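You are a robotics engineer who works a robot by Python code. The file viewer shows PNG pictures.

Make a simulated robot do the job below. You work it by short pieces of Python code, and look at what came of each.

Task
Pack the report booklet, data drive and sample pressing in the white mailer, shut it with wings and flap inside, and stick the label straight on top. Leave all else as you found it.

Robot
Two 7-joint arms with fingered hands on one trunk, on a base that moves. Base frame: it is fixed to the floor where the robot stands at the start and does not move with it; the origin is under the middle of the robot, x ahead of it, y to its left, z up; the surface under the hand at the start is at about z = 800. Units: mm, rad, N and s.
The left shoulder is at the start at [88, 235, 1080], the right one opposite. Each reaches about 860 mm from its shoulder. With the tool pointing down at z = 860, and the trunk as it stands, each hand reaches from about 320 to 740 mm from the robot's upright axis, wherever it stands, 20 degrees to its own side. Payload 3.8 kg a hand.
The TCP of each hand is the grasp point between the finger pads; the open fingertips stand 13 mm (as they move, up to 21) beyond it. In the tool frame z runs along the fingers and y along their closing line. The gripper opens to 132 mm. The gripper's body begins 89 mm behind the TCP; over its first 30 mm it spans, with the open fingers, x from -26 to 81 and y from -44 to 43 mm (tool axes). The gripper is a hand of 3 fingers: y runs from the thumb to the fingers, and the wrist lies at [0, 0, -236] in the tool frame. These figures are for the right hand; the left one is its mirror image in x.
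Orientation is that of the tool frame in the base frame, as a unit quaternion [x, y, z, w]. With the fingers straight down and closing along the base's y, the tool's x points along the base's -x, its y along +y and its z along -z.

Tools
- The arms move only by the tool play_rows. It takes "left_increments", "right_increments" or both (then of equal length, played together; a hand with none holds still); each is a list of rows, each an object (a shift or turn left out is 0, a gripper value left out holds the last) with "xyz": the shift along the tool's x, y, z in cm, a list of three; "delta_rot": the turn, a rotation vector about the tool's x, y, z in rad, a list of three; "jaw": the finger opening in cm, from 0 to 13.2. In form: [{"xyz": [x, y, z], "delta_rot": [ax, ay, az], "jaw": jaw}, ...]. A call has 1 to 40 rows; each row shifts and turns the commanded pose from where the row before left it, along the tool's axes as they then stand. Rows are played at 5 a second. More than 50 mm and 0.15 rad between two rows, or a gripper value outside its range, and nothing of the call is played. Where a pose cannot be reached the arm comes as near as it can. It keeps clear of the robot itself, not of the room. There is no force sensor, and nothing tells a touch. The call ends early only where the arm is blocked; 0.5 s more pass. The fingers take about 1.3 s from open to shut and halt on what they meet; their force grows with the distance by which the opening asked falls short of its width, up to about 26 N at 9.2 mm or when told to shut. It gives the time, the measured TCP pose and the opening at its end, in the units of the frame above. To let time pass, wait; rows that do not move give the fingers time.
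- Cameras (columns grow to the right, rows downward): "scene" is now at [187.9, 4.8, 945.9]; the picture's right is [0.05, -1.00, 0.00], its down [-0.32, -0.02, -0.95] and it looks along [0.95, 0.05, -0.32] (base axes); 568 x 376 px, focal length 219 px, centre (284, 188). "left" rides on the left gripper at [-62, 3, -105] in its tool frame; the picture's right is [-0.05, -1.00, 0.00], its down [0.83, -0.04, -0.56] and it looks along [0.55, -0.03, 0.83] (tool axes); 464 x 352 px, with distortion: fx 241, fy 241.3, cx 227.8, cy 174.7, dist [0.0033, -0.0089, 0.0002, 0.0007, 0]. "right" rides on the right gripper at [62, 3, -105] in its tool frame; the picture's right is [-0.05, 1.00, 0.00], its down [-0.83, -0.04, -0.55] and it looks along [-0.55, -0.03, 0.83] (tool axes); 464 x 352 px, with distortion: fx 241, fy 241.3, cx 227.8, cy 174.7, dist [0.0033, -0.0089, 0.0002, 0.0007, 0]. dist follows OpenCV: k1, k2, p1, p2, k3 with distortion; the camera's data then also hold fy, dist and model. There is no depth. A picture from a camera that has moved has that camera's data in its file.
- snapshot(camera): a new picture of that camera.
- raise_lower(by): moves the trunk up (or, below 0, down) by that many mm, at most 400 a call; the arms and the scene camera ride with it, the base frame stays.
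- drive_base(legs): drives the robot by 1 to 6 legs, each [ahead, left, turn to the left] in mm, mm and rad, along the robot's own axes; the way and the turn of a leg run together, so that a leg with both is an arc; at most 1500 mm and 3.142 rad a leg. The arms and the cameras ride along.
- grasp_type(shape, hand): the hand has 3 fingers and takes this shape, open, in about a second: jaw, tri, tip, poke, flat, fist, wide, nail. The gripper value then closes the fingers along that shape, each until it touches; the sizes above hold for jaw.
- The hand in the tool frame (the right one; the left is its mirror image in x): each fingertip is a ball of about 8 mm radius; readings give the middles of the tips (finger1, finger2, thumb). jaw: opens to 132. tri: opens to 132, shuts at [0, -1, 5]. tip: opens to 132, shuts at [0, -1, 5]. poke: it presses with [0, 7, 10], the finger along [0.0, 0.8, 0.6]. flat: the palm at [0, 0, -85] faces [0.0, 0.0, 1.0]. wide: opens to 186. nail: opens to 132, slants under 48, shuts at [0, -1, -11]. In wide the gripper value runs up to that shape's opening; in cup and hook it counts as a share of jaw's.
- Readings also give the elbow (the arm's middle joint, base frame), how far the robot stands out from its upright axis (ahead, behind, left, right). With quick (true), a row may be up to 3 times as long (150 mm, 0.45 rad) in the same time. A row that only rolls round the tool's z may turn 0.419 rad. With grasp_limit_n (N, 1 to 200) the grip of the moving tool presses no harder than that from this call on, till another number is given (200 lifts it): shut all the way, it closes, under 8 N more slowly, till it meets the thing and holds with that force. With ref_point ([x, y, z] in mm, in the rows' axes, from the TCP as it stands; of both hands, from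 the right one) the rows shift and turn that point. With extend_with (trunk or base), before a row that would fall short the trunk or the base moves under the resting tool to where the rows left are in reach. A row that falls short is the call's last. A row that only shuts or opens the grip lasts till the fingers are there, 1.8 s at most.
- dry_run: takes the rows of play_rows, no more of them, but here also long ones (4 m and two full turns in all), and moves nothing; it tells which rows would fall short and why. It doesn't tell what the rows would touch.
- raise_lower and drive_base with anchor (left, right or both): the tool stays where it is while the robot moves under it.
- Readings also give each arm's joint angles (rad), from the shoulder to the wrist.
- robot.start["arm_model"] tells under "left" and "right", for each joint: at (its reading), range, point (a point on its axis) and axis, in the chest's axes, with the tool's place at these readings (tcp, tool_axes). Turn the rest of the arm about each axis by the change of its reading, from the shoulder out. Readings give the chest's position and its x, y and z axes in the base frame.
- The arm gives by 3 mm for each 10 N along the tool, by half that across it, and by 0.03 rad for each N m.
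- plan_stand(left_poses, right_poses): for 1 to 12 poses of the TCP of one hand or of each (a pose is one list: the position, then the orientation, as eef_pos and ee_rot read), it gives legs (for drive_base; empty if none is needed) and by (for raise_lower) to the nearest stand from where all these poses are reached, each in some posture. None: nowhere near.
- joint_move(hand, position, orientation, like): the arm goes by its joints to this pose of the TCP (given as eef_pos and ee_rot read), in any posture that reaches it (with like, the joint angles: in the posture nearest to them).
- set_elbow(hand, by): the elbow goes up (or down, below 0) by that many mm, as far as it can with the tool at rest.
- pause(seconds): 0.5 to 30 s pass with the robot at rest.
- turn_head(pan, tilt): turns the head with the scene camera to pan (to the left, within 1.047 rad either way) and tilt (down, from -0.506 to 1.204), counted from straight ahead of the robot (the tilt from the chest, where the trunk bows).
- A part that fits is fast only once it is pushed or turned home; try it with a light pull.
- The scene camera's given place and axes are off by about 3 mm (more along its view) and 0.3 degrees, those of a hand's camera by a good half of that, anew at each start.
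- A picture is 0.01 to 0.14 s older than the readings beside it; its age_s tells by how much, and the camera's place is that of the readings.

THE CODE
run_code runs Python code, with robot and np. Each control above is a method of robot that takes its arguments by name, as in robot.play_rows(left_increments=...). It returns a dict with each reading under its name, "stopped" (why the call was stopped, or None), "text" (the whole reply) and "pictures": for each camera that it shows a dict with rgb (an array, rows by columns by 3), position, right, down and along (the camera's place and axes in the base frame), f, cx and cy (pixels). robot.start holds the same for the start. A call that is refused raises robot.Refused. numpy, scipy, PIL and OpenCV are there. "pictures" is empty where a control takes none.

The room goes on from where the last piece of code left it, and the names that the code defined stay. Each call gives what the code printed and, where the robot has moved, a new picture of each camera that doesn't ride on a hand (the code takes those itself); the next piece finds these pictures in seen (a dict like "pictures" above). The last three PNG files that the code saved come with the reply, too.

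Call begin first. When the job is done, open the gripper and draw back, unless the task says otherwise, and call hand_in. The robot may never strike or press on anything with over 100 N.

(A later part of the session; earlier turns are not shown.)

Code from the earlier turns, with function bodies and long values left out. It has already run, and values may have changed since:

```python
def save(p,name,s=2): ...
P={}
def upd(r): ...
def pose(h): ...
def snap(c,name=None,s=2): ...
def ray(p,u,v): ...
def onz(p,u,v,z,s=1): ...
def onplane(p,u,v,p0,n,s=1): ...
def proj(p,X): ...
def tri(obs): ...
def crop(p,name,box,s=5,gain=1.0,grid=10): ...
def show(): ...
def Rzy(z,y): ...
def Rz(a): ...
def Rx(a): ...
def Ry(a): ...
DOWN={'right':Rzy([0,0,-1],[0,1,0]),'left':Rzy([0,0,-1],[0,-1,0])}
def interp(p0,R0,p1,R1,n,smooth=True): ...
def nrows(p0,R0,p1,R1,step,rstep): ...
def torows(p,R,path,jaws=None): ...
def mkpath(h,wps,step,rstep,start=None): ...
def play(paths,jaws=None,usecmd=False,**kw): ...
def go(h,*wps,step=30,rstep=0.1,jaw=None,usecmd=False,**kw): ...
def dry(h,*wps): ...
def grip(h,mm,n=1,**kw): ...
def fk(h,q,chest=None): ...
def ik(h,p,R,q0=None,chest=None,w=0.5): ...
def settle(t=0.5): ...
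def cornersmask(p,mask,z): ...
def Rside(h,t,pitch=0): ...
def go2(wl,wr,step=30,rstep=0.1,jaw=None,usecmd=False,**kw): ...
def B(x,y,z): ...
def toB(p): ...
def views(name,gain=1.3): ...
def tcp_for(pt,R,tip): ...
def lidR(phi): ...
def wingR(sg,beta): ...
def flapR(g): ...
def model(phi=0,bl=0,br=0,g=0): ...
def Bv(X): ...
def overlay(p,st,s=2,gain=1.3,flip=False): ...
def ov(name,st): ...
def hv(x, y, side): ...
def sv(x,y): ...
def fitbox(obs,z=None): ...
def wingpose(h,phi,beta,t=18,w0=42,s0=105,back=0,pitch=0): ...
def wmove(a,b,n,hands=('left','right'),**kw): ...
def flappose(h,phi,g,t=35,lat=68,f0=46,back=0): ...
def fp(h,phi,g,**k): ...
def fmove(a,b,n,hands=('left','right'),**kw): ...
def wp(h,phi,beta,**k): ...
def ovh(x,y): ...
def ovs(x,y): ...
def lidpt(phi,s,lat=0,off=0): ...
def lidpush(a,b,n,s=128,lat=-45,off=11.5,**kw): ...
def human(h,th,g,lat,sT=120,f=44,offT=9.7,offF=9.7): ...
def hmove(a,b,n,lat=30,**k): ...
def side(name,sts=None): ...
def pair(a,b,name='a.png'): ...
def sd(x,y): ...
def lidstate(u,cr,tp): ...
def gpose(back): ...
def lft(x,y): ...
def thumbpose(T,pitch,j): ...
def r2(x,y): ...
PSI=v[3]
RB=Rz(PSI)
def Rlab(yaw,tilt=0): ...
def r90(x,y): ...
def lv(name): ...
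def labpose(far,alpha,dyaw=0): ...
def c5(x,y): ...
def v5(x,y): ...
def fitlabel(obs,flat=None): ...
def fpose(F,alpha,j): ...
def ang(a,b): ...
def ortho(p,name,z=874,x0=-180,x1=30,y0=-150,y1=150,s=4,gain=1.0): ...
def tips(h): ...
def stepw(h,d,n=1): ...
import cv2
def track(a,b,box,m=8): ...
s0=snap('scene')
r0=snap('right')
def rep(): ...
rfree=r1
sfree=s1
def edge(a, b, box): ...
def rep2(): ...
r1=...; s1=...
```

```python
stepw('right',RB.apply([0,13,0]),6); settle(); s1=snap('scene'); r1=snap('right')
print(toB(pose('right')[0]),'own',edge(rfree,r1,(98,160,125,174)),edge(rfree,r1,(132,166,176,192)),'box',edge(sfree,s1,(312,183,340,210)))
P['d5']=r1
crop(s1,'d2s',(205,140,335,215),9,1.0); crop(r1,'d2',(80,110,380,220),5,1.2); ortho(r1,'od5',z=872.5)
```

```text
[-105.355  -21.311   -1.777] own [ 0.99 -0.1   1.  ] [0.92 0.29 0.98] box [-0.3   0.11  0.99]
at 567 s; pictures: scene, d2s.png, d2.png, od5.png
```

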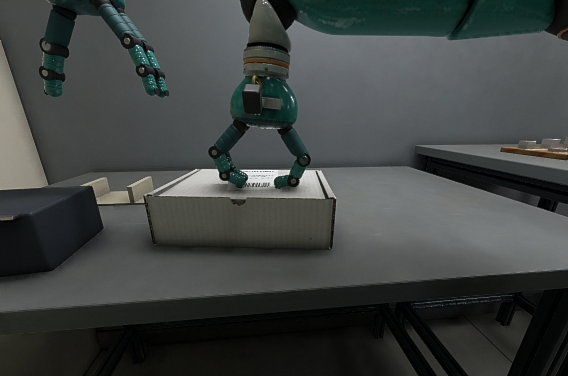

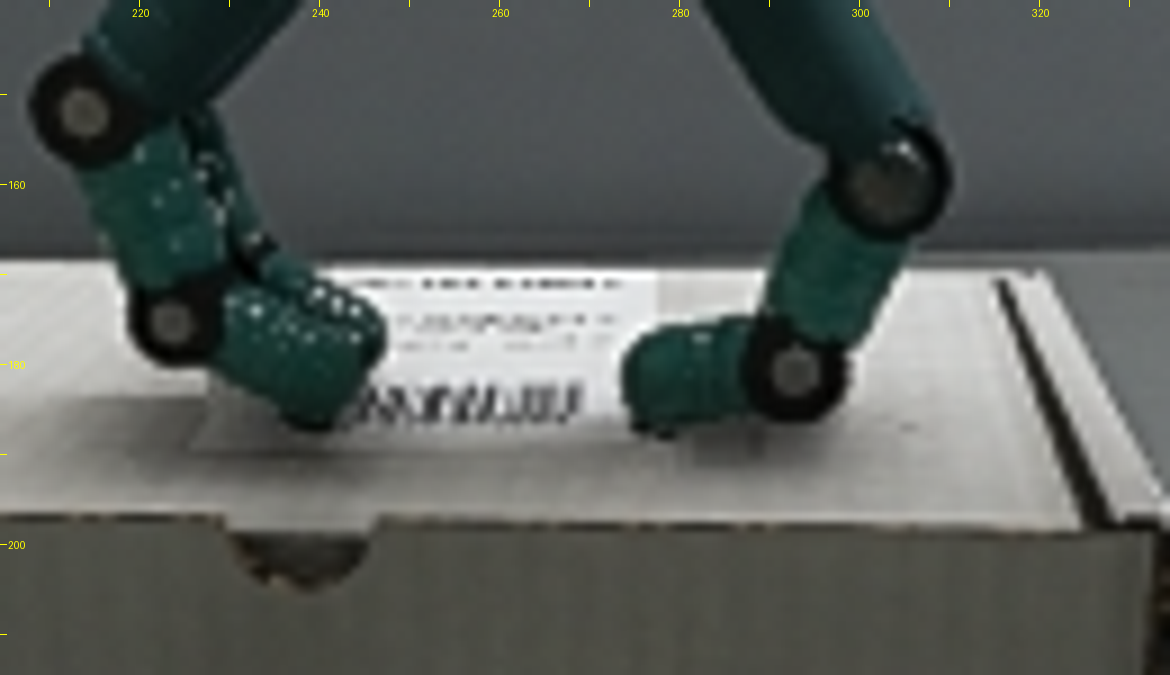

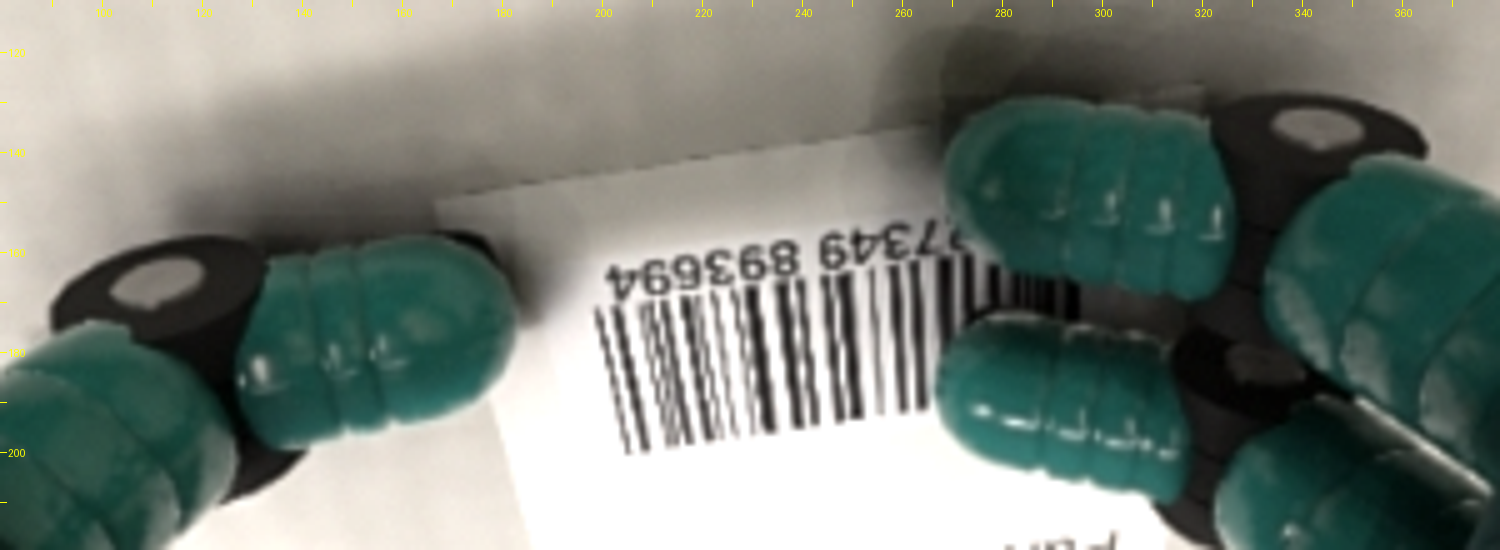

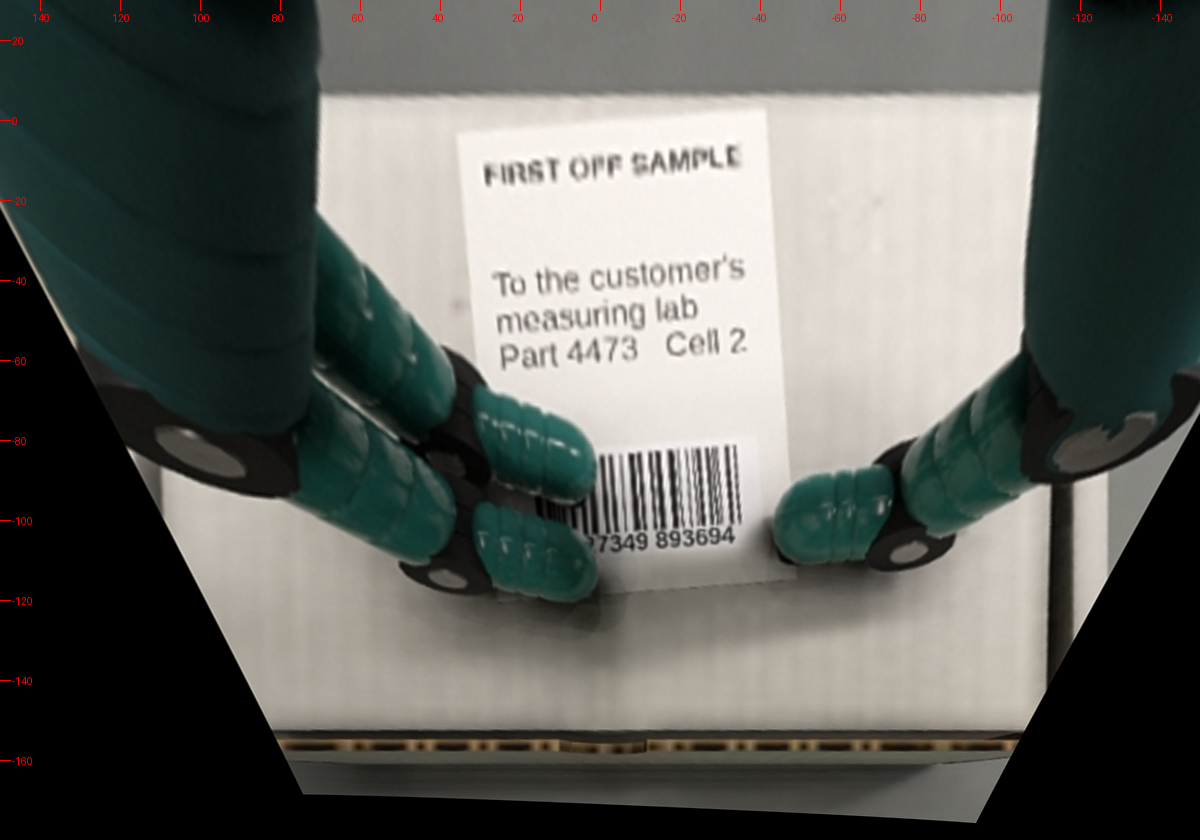

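```python
stepw('right',[0,0,10],2)
RD=Rz(PSI)*DOWN['right']
go('right',(B(-70,-9,55),RD))
upd(robot.grasp_type(shape='jaw',hand='right'))
grip('right',36,2)
go('right',(B(-68,-9,25),RD),step=15); settle()
s1=snap('scene'); r1=snap('right'); show()
crop(s1,'d2s',(190,120,335,215),8,1.0); save(r1,'e0.png',3); ortho(r1,'oe0',z=872.5)
```

```text
right at [561.9 -22.9 928.4] err [-1.259 -0.162  0.223] rot err 0.003 gap 39.8
right gap 35.4 [[11.8, 25.3, 4.3], [-12.2, 24.9, 5.7], [-0.3, -27.0, 3.9]]
right at [567.9 -25.8 899.1] err [ 2.755 -2.827  0.923] rot err 0.003 gap 35.8
left [ 560.   181.6 1011.5] x [ 0.992 -0.124  0.002] y [-0.124 -0.992 -0.   ] z [ 0.002 -0.    -1.   ] gap 132.2 q [1.97, 1.276, -1.115, 1.656, 1.794, -1.808, -0.745]
right [567.8 -25.5 899.1] x [-0.993  0.12   0.   ] y [0.12  0.993 0.002] z [ 0.     0.002 -1.   ] gap 35.8 q [1.97, 0.475, -1.187, 1.243, 1.538, -1.67, -0.339]
t 574.2 base [19.9, -27.5, -0.075] trunk [-393.0, 89.0]
at 574 s; pictures: scene, d2s.png, e0.png, oe0.png
```

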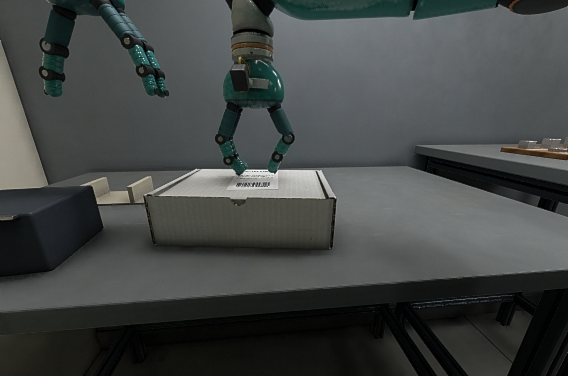

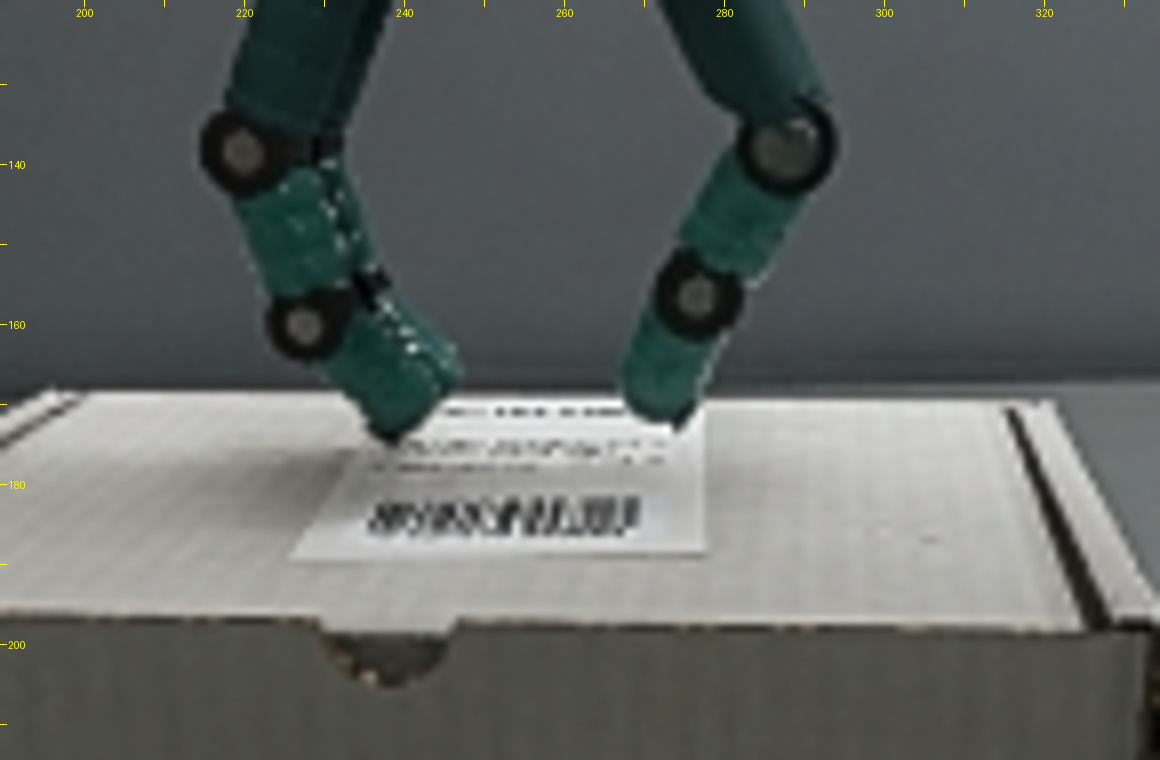

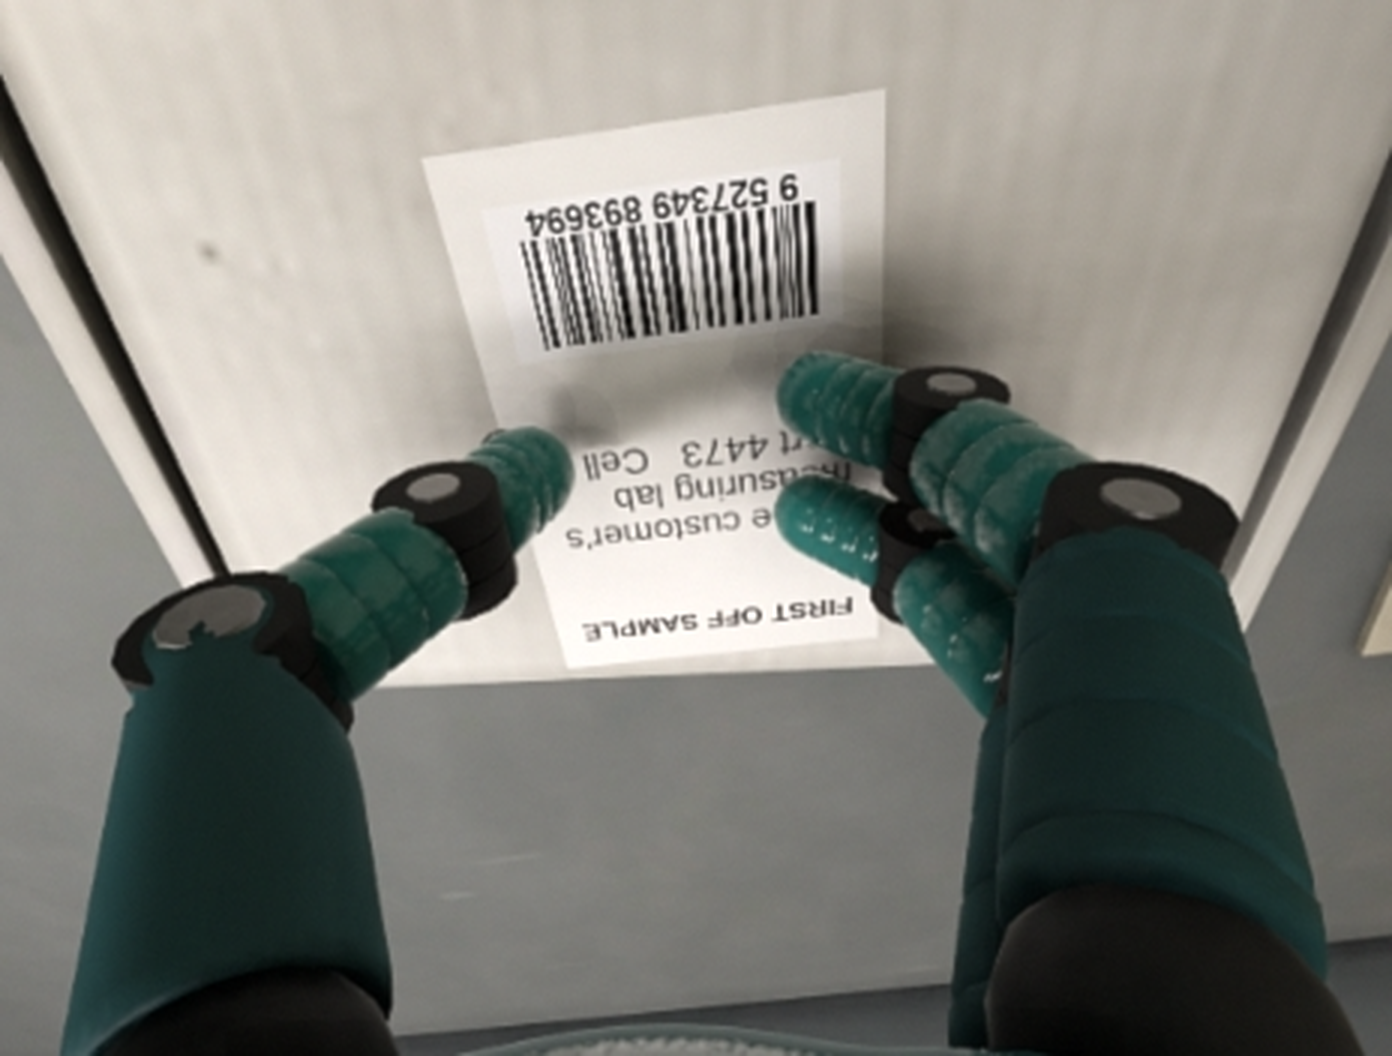

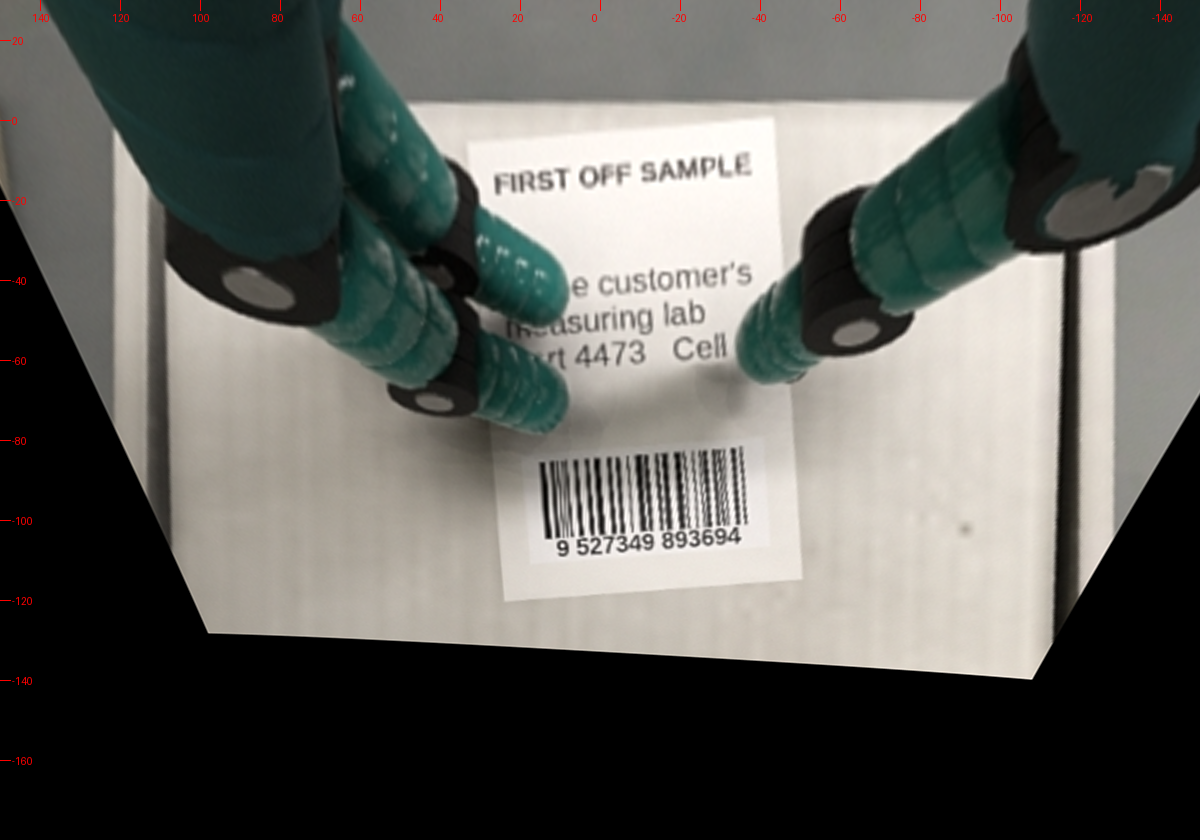

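```python
stepw('right',[0,0,25],2)
grip('right',132,2)
RP=RB*Ry(np.radians(-1.1))*DOWN['right']
go('right',(B(-62,-83,45),RP)); go('right',(B(-62,-83,20),RP),step=10); settle()
stepw('right',B(-62,-83,17)-pose('right')[0]); settle()
s1=snap('scene'); r1=snap('right'); show(); print([toB(t) for t in tips('right')])
crop(s1,'d2s',(190,110,380,230),6,1.0); save(r1,'e1.png',3)
```

```text
right gap 131.6 [[11.8, 74.5, 5.4], [-12.5, 74.2, 4.6], [-0.3, -74.4, 4.0]]
right at [561.6 -97.  918. ] err [-0.789  0.165 -0.177] rot err 0.005 gap 131.6
right at [562.4 -97.7 891.1] err [ 0.011 -0.535 -2.077] rot err 0.004 gap 131.6
left [ 560.   181.6 1011.5] x [ 0.992 -0.124  0.002] y [-0.124 -0.992 -0.   ] z [ 0.002 -0.    -1.   ] gap 132.2 q [1.976, 1.278, -1.114, 1.656, 1.796, -1.812, -0.744]
right [562.8 -97.8 891.6] x [-0.993  0.12  -0.018] y [0.12  0.993 0.003] z [ 0.018  0.001 -1.   ] gap 131.6 q [1.913, 0.691, -1.194, 1.459, 1.55, -1.646, -0.346]
t 580.2 base [19.9, -27.5, -0.075] trunk [-393.0, 89.0]
[array([-73.067,  -9.042,  13.042]), array([-48.786,  -9.395,  14.275]), array([ -61.297, -157.97 ,   14.2  ])]
at 580 s; pictures: scene, d2s.png, e1.png
```

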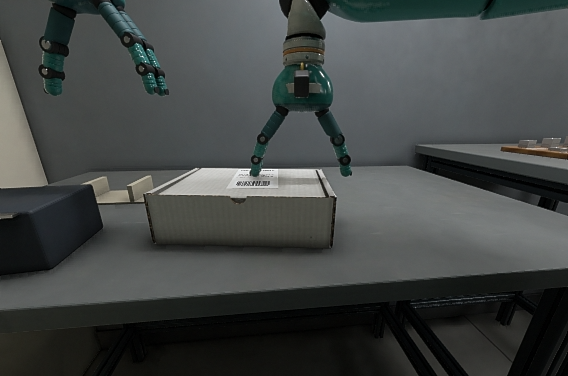

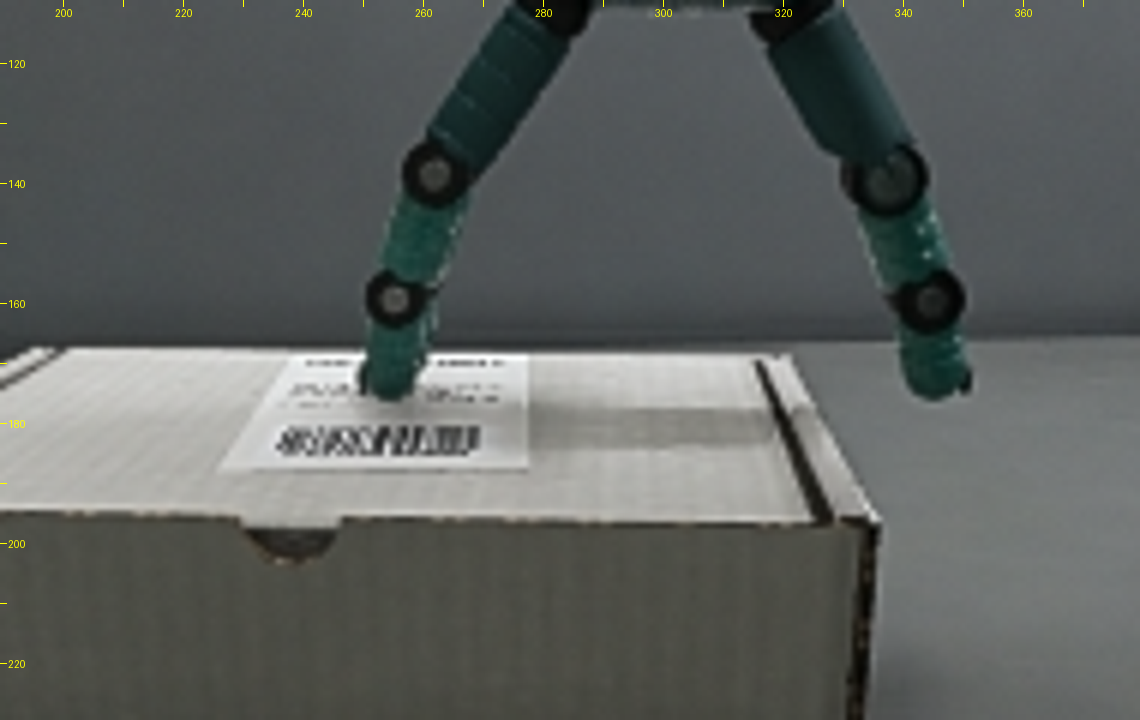

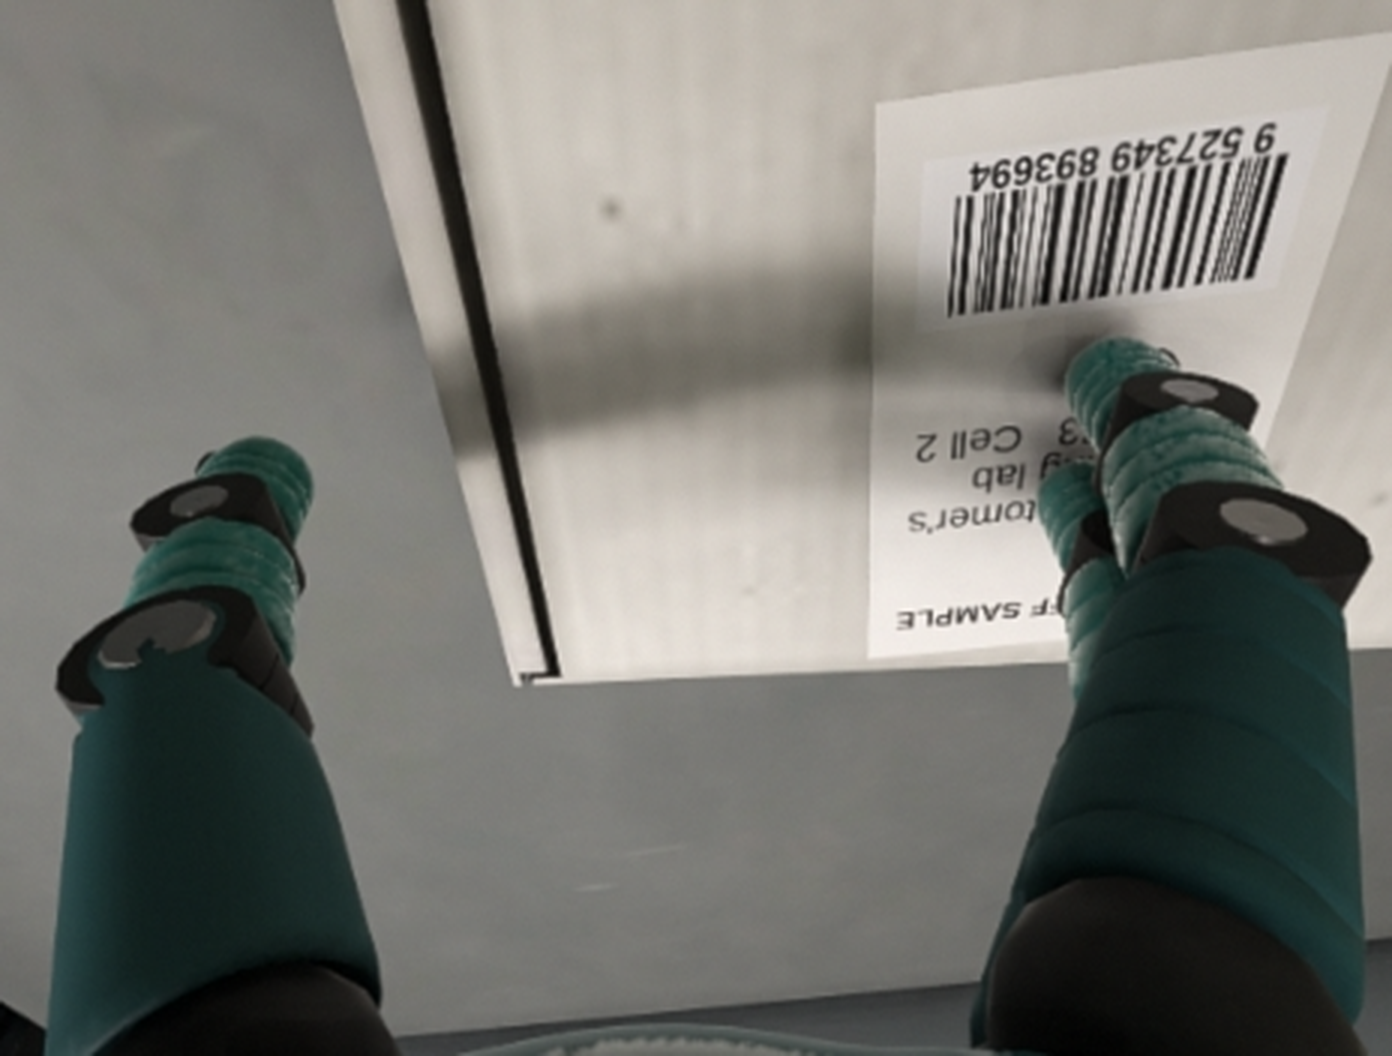

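```python
rf=snap('right'); sf=snap('scene')
def rep3():
    s1=snap('scene'); r1=snap('right')
    a=edge(rf,r1,(378,124,412,140)); b=edge(rf,r1,(349,160,366,185)); a2=edge(rf,r1,(400,163,445,185))
    print('tcp',np.round(toB(pose('right')[0]),1),'thumb',track(sf,s1,(338,154,352,176)),'fing',track(sf,s1,(249,153,262,166)),'| near',a,a2,'far',b)
    return s1,r1,max(abs(a[:2]).max(),abs(b[:2]).max())
stepw('right',[0,0,-3]); settle(); s1,r1,m=rep3()
for i in range(7):
    if m>0.3: break
    stepw('right',[0,0,-0.7]); settle(); s1,r1,m=rep3()
crop(s1,'d2s',(205,140,335,215),9,1.0); crop(r1,'d2',(280,20,464,230),5,1.2)
```

```text
tcp [-62.  -82.4  15.3] thumb [-0.12  1.88  0.97] fing [0.   2.   0.97] | near [-0.01  0.01  0.99] [ 0.01 -0.01  1.  ] far [-0.02  0.05  1.  ]
tcp [-61.9 -82.4  15.4] thumb [-0.12  1.75  0.96] fing [0.   1.88 0.97] | near [-0.01  0.01  0.99] [-0.02 -0.03  1.  ] far [0.02 0.03 1.  ]
tcp [-63.1 -82.6  14.5] thumb [0.   2.62 0.95] fing [-0.12  2.5   0.93] | near [-0.04 -0.01  1.  ] [-0.01 -0.01  1.  ] far [0.01 0.02 0.99]
tcp [-62.8 -82.6  13.5] thumb [-0.12  3.38  0.94] fing [0.  3.  0.9] | near [ 0.1  -0.02  0.99] [ 0.02 -0.01  1.  ] far [0.15 0.13 0.99]
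tcp [-62.8 -82.6  13.6] thumb [-0.12  3.25  0.94] fing [0.   2.88 0.9 ] | near [ 0.11 -0.02  0.99] [ 0.03 -0.03  1.  ] far [-0.73 -0.51  0.99]
at 585 s; pictures: scene, d2s.png, d2.png
```

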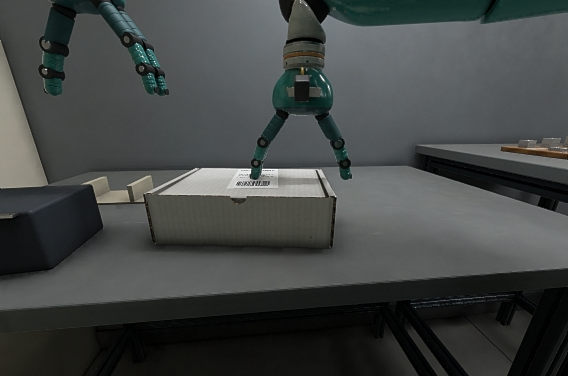

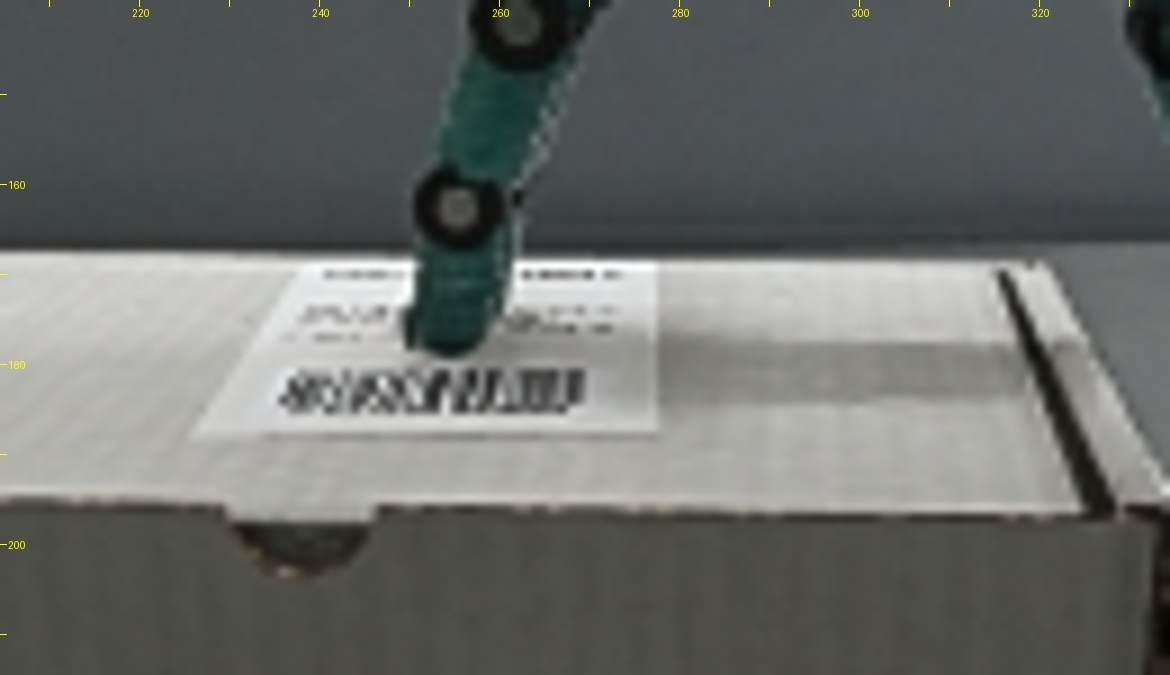

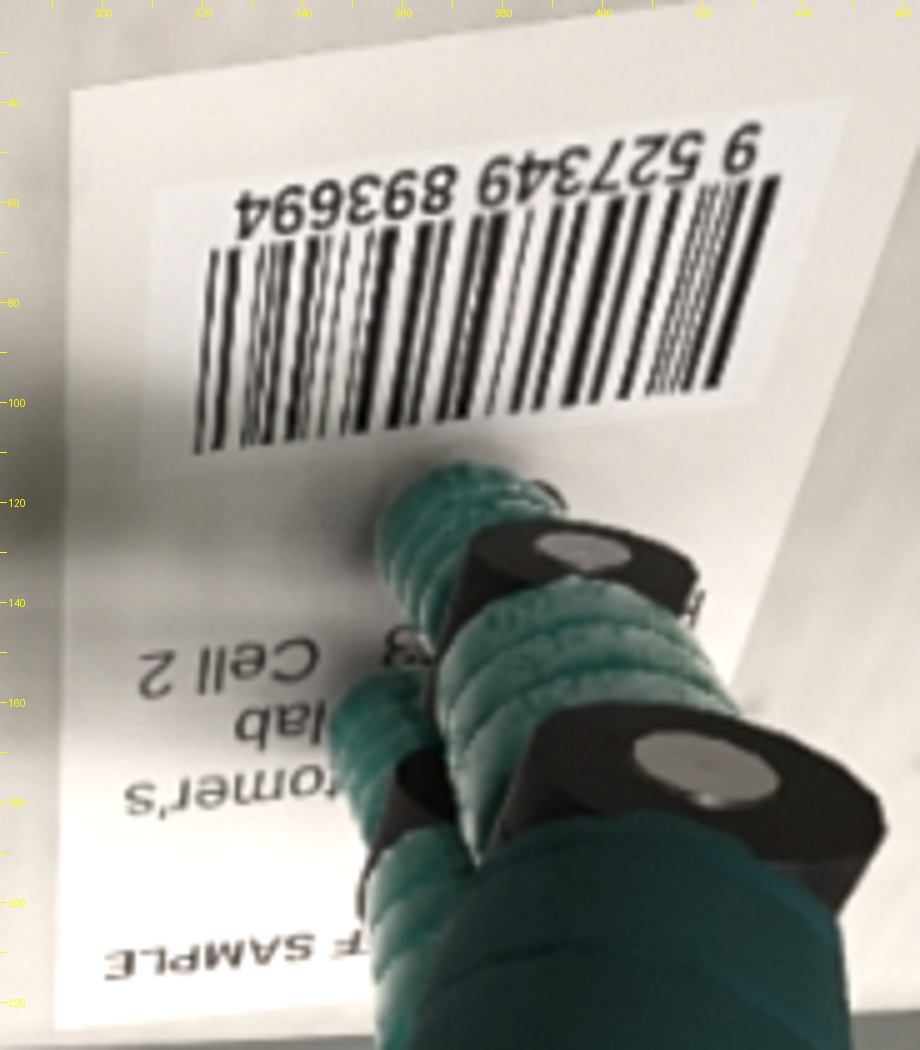

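```python
def og(p,z=872.3):
    im=ortho(p,'/tmp/_o',z=z); g=cv2.cvtColor(np.array(im),cv2.COLOR_RGB2GRAY).astype(np.float32)
    return g/(cv2.GaussianBlur(g,(0,0),20)+1)
def rel(g0,g1,xr,yr):
    v0,v1=int((30-xr[1])*4),int((30-xr[0])*4); u0,u1=int((150-yr[1])*4),int((150-yr[0])*4)
    T=g0[v0:v1,u0:u1]; m=60
    r=cv2.matchTemplate(g1[max(v0-m,0):v1+m,u0-m:u1+m],T,cv2.TM_CCOEFF_NORMED); _,mx,_,loc=cv2.minMaxLoc(r)
    w=np.array([[1,0,u0-m+loc[0]],[0,1,max(v0-m,0)+loc[1]]],np.float32)
    cc,w=cv2.findTransformECC(T,g1,w,cv2.MOTION_EUCLIDEAN,(3,200,1e-6),None,3)
    c=np.array([(u1-u0)/2,(v1-v0)/2,1]); d=w@c-(c[:2]+[u0,v0])
    return np.round([-d[1]/4,-d[0]/4,-np.degrees(np.arctan2(w[1,0],w[0,0])),cc],2)
g0=og(r1)
def stroke(dx,dy,dz,deg,n=6):
    p_,R_=pose('right')
    row={'xyz':list(R_.inv().apply(RB.apply([dx,dy,dz]))/10/n),'delta_rot':list(R_.inv().apply([0,0,np.radians(deg)])/n)}
    r=upd(robot.play_rows(right_increments=[row]*n,ref_point=[0,74,13])); settle()
    s1,r1,m=rep3(); g1=og(r1)
    print('label dx,dy,yaw',rel(g0,g1,(-113,-84),(-42,18)),'box',rel(g0,g1,(-105,-40),(-135,-85)))
    return s1,r1
s1,r1=stroke(-4,0,-0.8,-2)
ortho(r1,'oe2',z=872.3)
```

```text
tcp [-69.4 -81.5  12.1] thumb [0.   5.5  0.93] fing [-1.88  4.12  0.7 ] | near [0.42 0.05 0.99] [0.08 0.02 1.  ] far [-0.32  0.09  0.98]
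label dx,dy,yaw [-0.69 -0.44 -0.04  0.97] box [-9.18 -0.76 -0.05  0.99]
at 587 s; pictures: scene, _o.png, oe2.png
```

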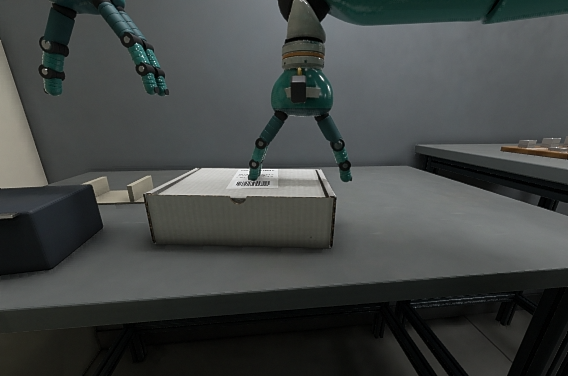

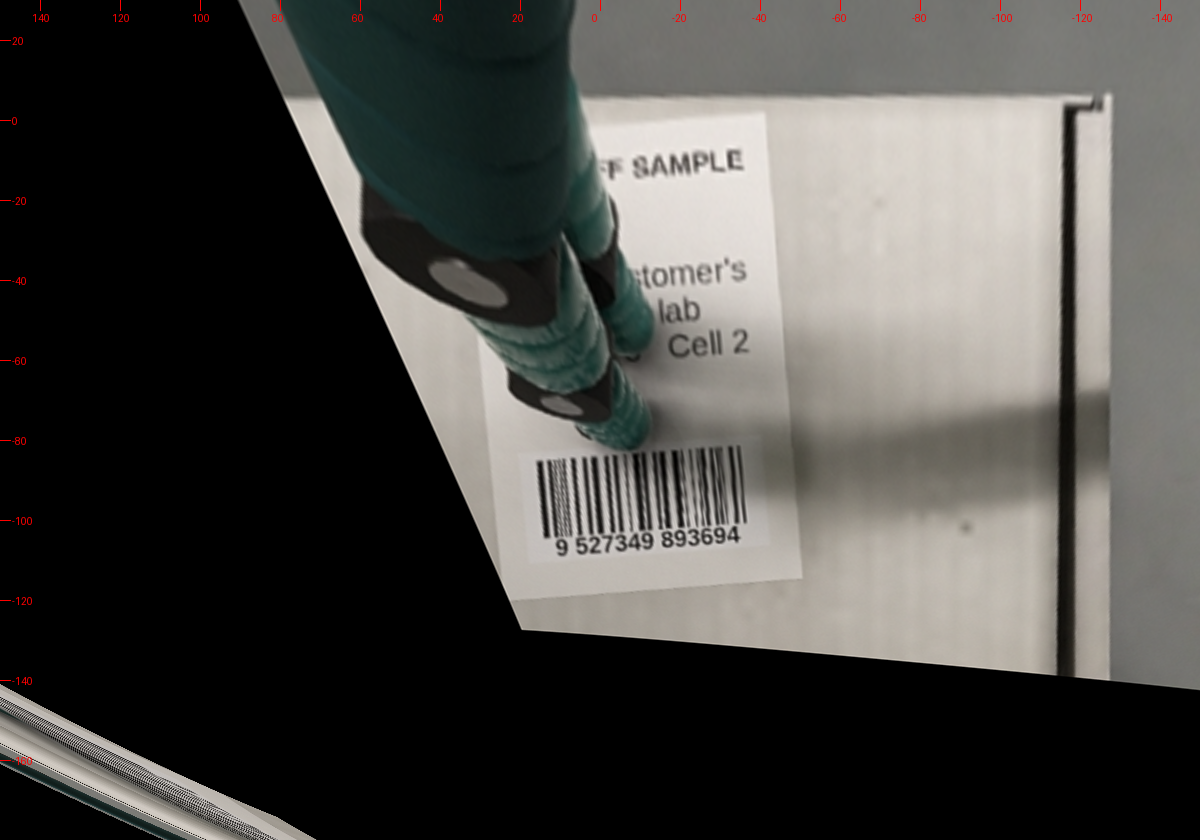

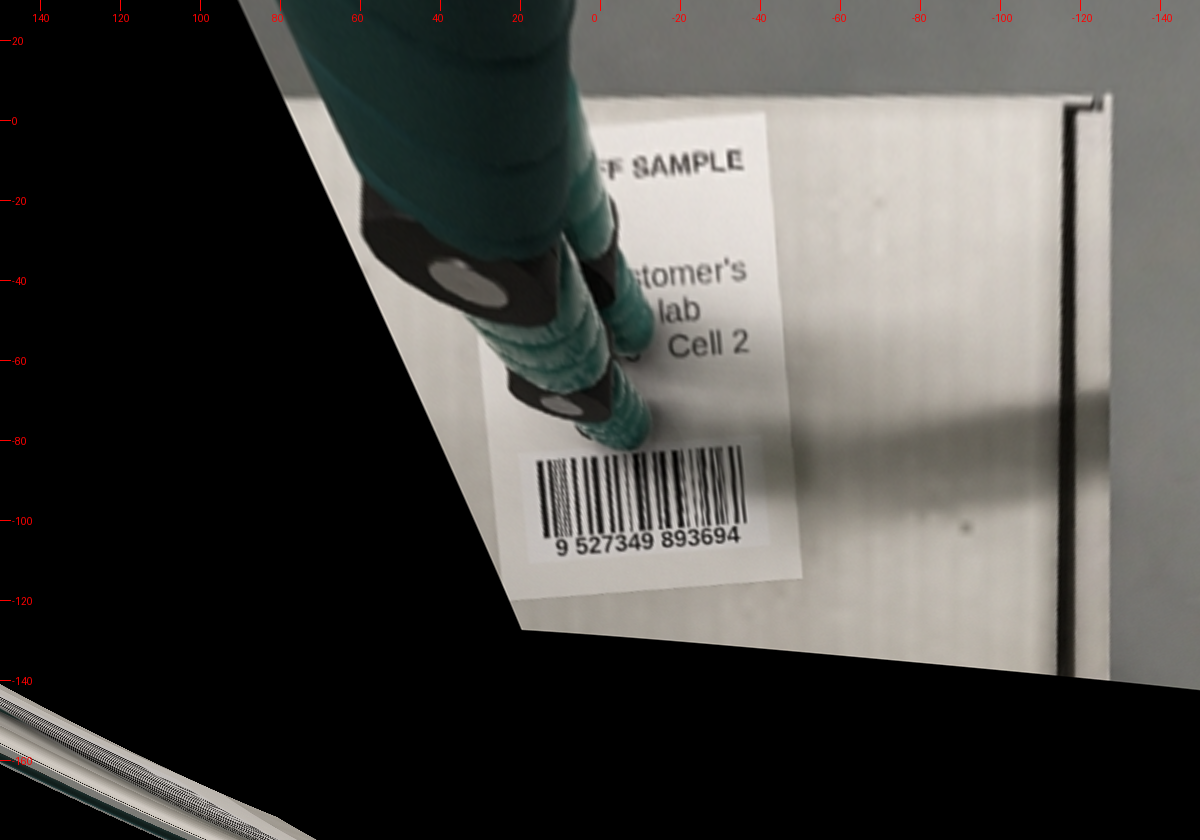

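```python
def stroke(dx,dy,dz,deg,n=6):
    p_,R_=pose('right')
    row={'xyz':list(R_.inv().apply(RB.apply([dx,dy,dz]))/10/n),'delta_rot':list(R_.inv().apply([0,0,np.radians(deg)])/n)}
    r=upd(robot.play_rows(right_increments=[row]*n,ref_point=[0,74,13])); settle()
    s1,r1,m=rep3(); g1=og(r1)
    print('label near',rel(g0,g1,(-113,-94),(-42,18)),'label far',rel(g0,g1,(-20,3),(-48,-15)),'box',rel(g0,g1,(-40,12),(-134,-90)))
    return s1,r1
s1,r1=stroke(-3,0,-1.0,-1.5)
crop(s1,'d2s',(205,140,335,215),9,1.0)
```

```text
tcp [-74.5 -81.7  11.6] thumb [1.12 6.25 0.92] fing [-2.25  4.88  0.7 ] | near [1.02 0.12 0.99] [0.07 0.02 1.  ] far [ 1.02 -0.7   0.98]
label near [-0.21 -2.11 -0.32  0.93] label far [-1.02 -2.38 -0.38  0.98] box [-1.32 -1.41 -0.03  1.  ]
at 589 s; pictures: scene, _o.png, d2s.png
```

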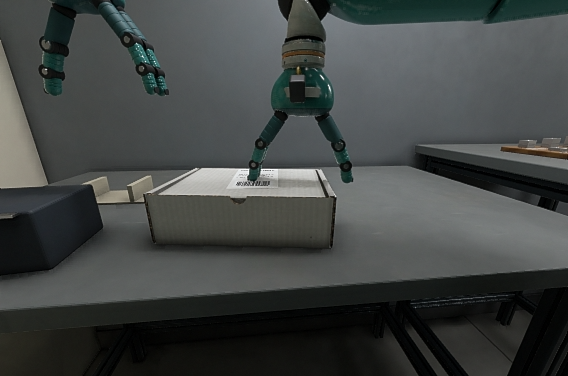

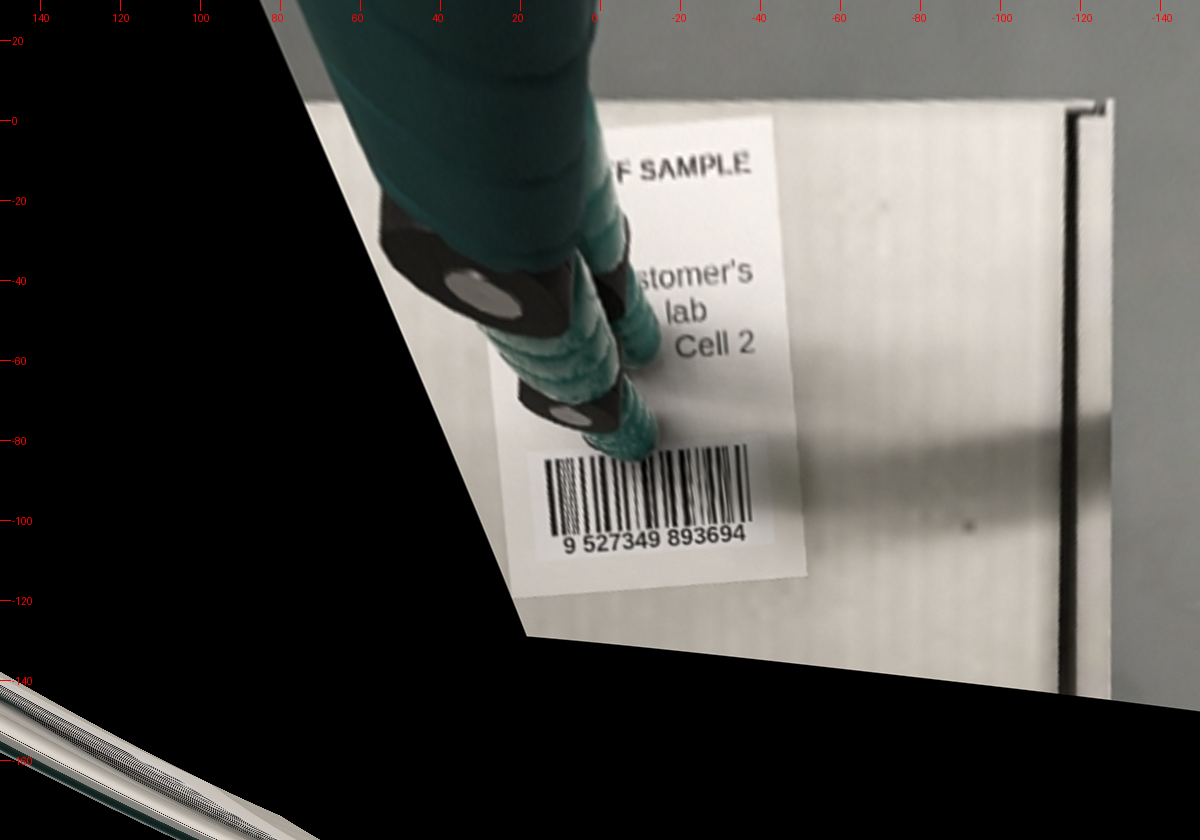

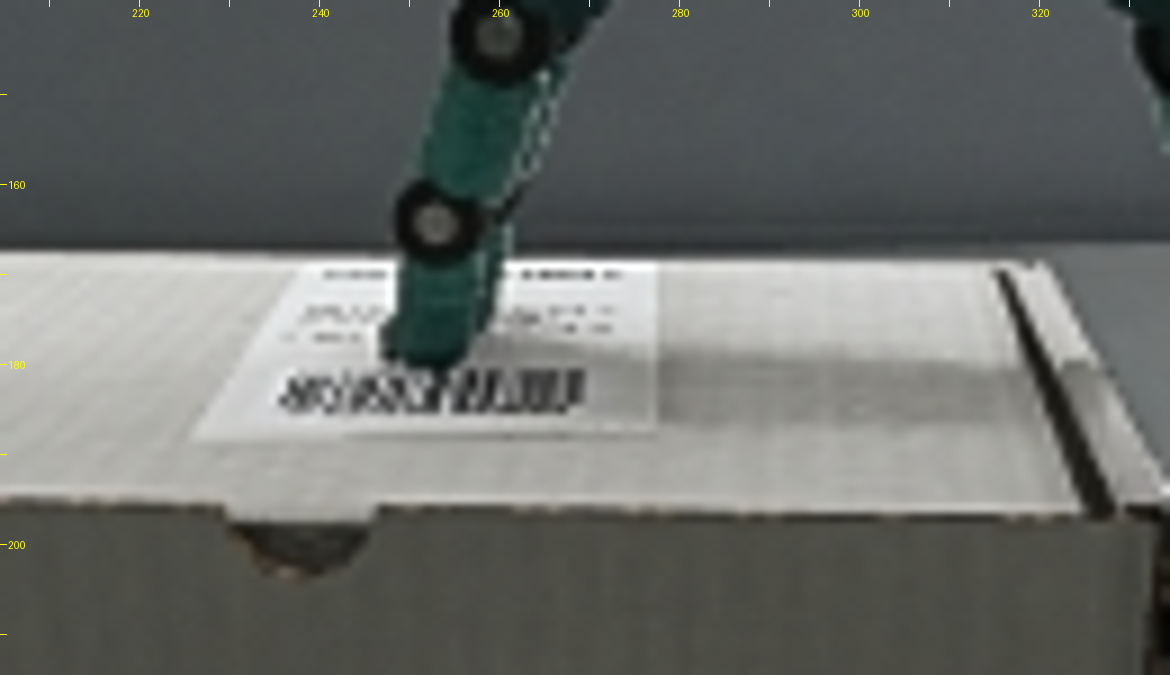

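```python
stepw('right',[0,0,12],3)
go('right',(B(-45,-10,60),RD))
upd(robot.grasp_type(shape='nail',hand='right'))
grip('right',40,2)
RN2=RB*Ry(np.radians(-1.1))*Rx(np.radians(-6))*DOWN['right']
go('right',(B(-30,18,25),RN2),step=15); settle()
stepw('right',B(-30,18,9)-pose('right')[0],3); settle()
rf=snap('right'); sf=snap('scene'); print(toB(pose('right')[0]),[toB(t) for t in tips('right')])
crop(sf,'d2s',(180,120,320,205),8,1.0); save(rf,'f0.png',3)
```

```text
right at [588.2 -27.3 933.7] err [ 0.333 -0.625  0.523] rot err 0.004 gap 131.9
right gap 40.3 [[12.3, 27.7, -11.1], [-12.1, 27.1, -10.9], [0.6, -29.9, -11.6]]
right at [607.1   0.4 898.2] err [1.04  1.036 0.023] rot err 0.009 gap 39.8
[-30.847  17.835  10.323] [array([-43.162,  46.543,  18.446]), array([-18.765,  45.841,  18.65 ]), array([-32.041, -10.524,  24.191])]
at 598 s; pictures: scene, d2s.png, f0.png
```

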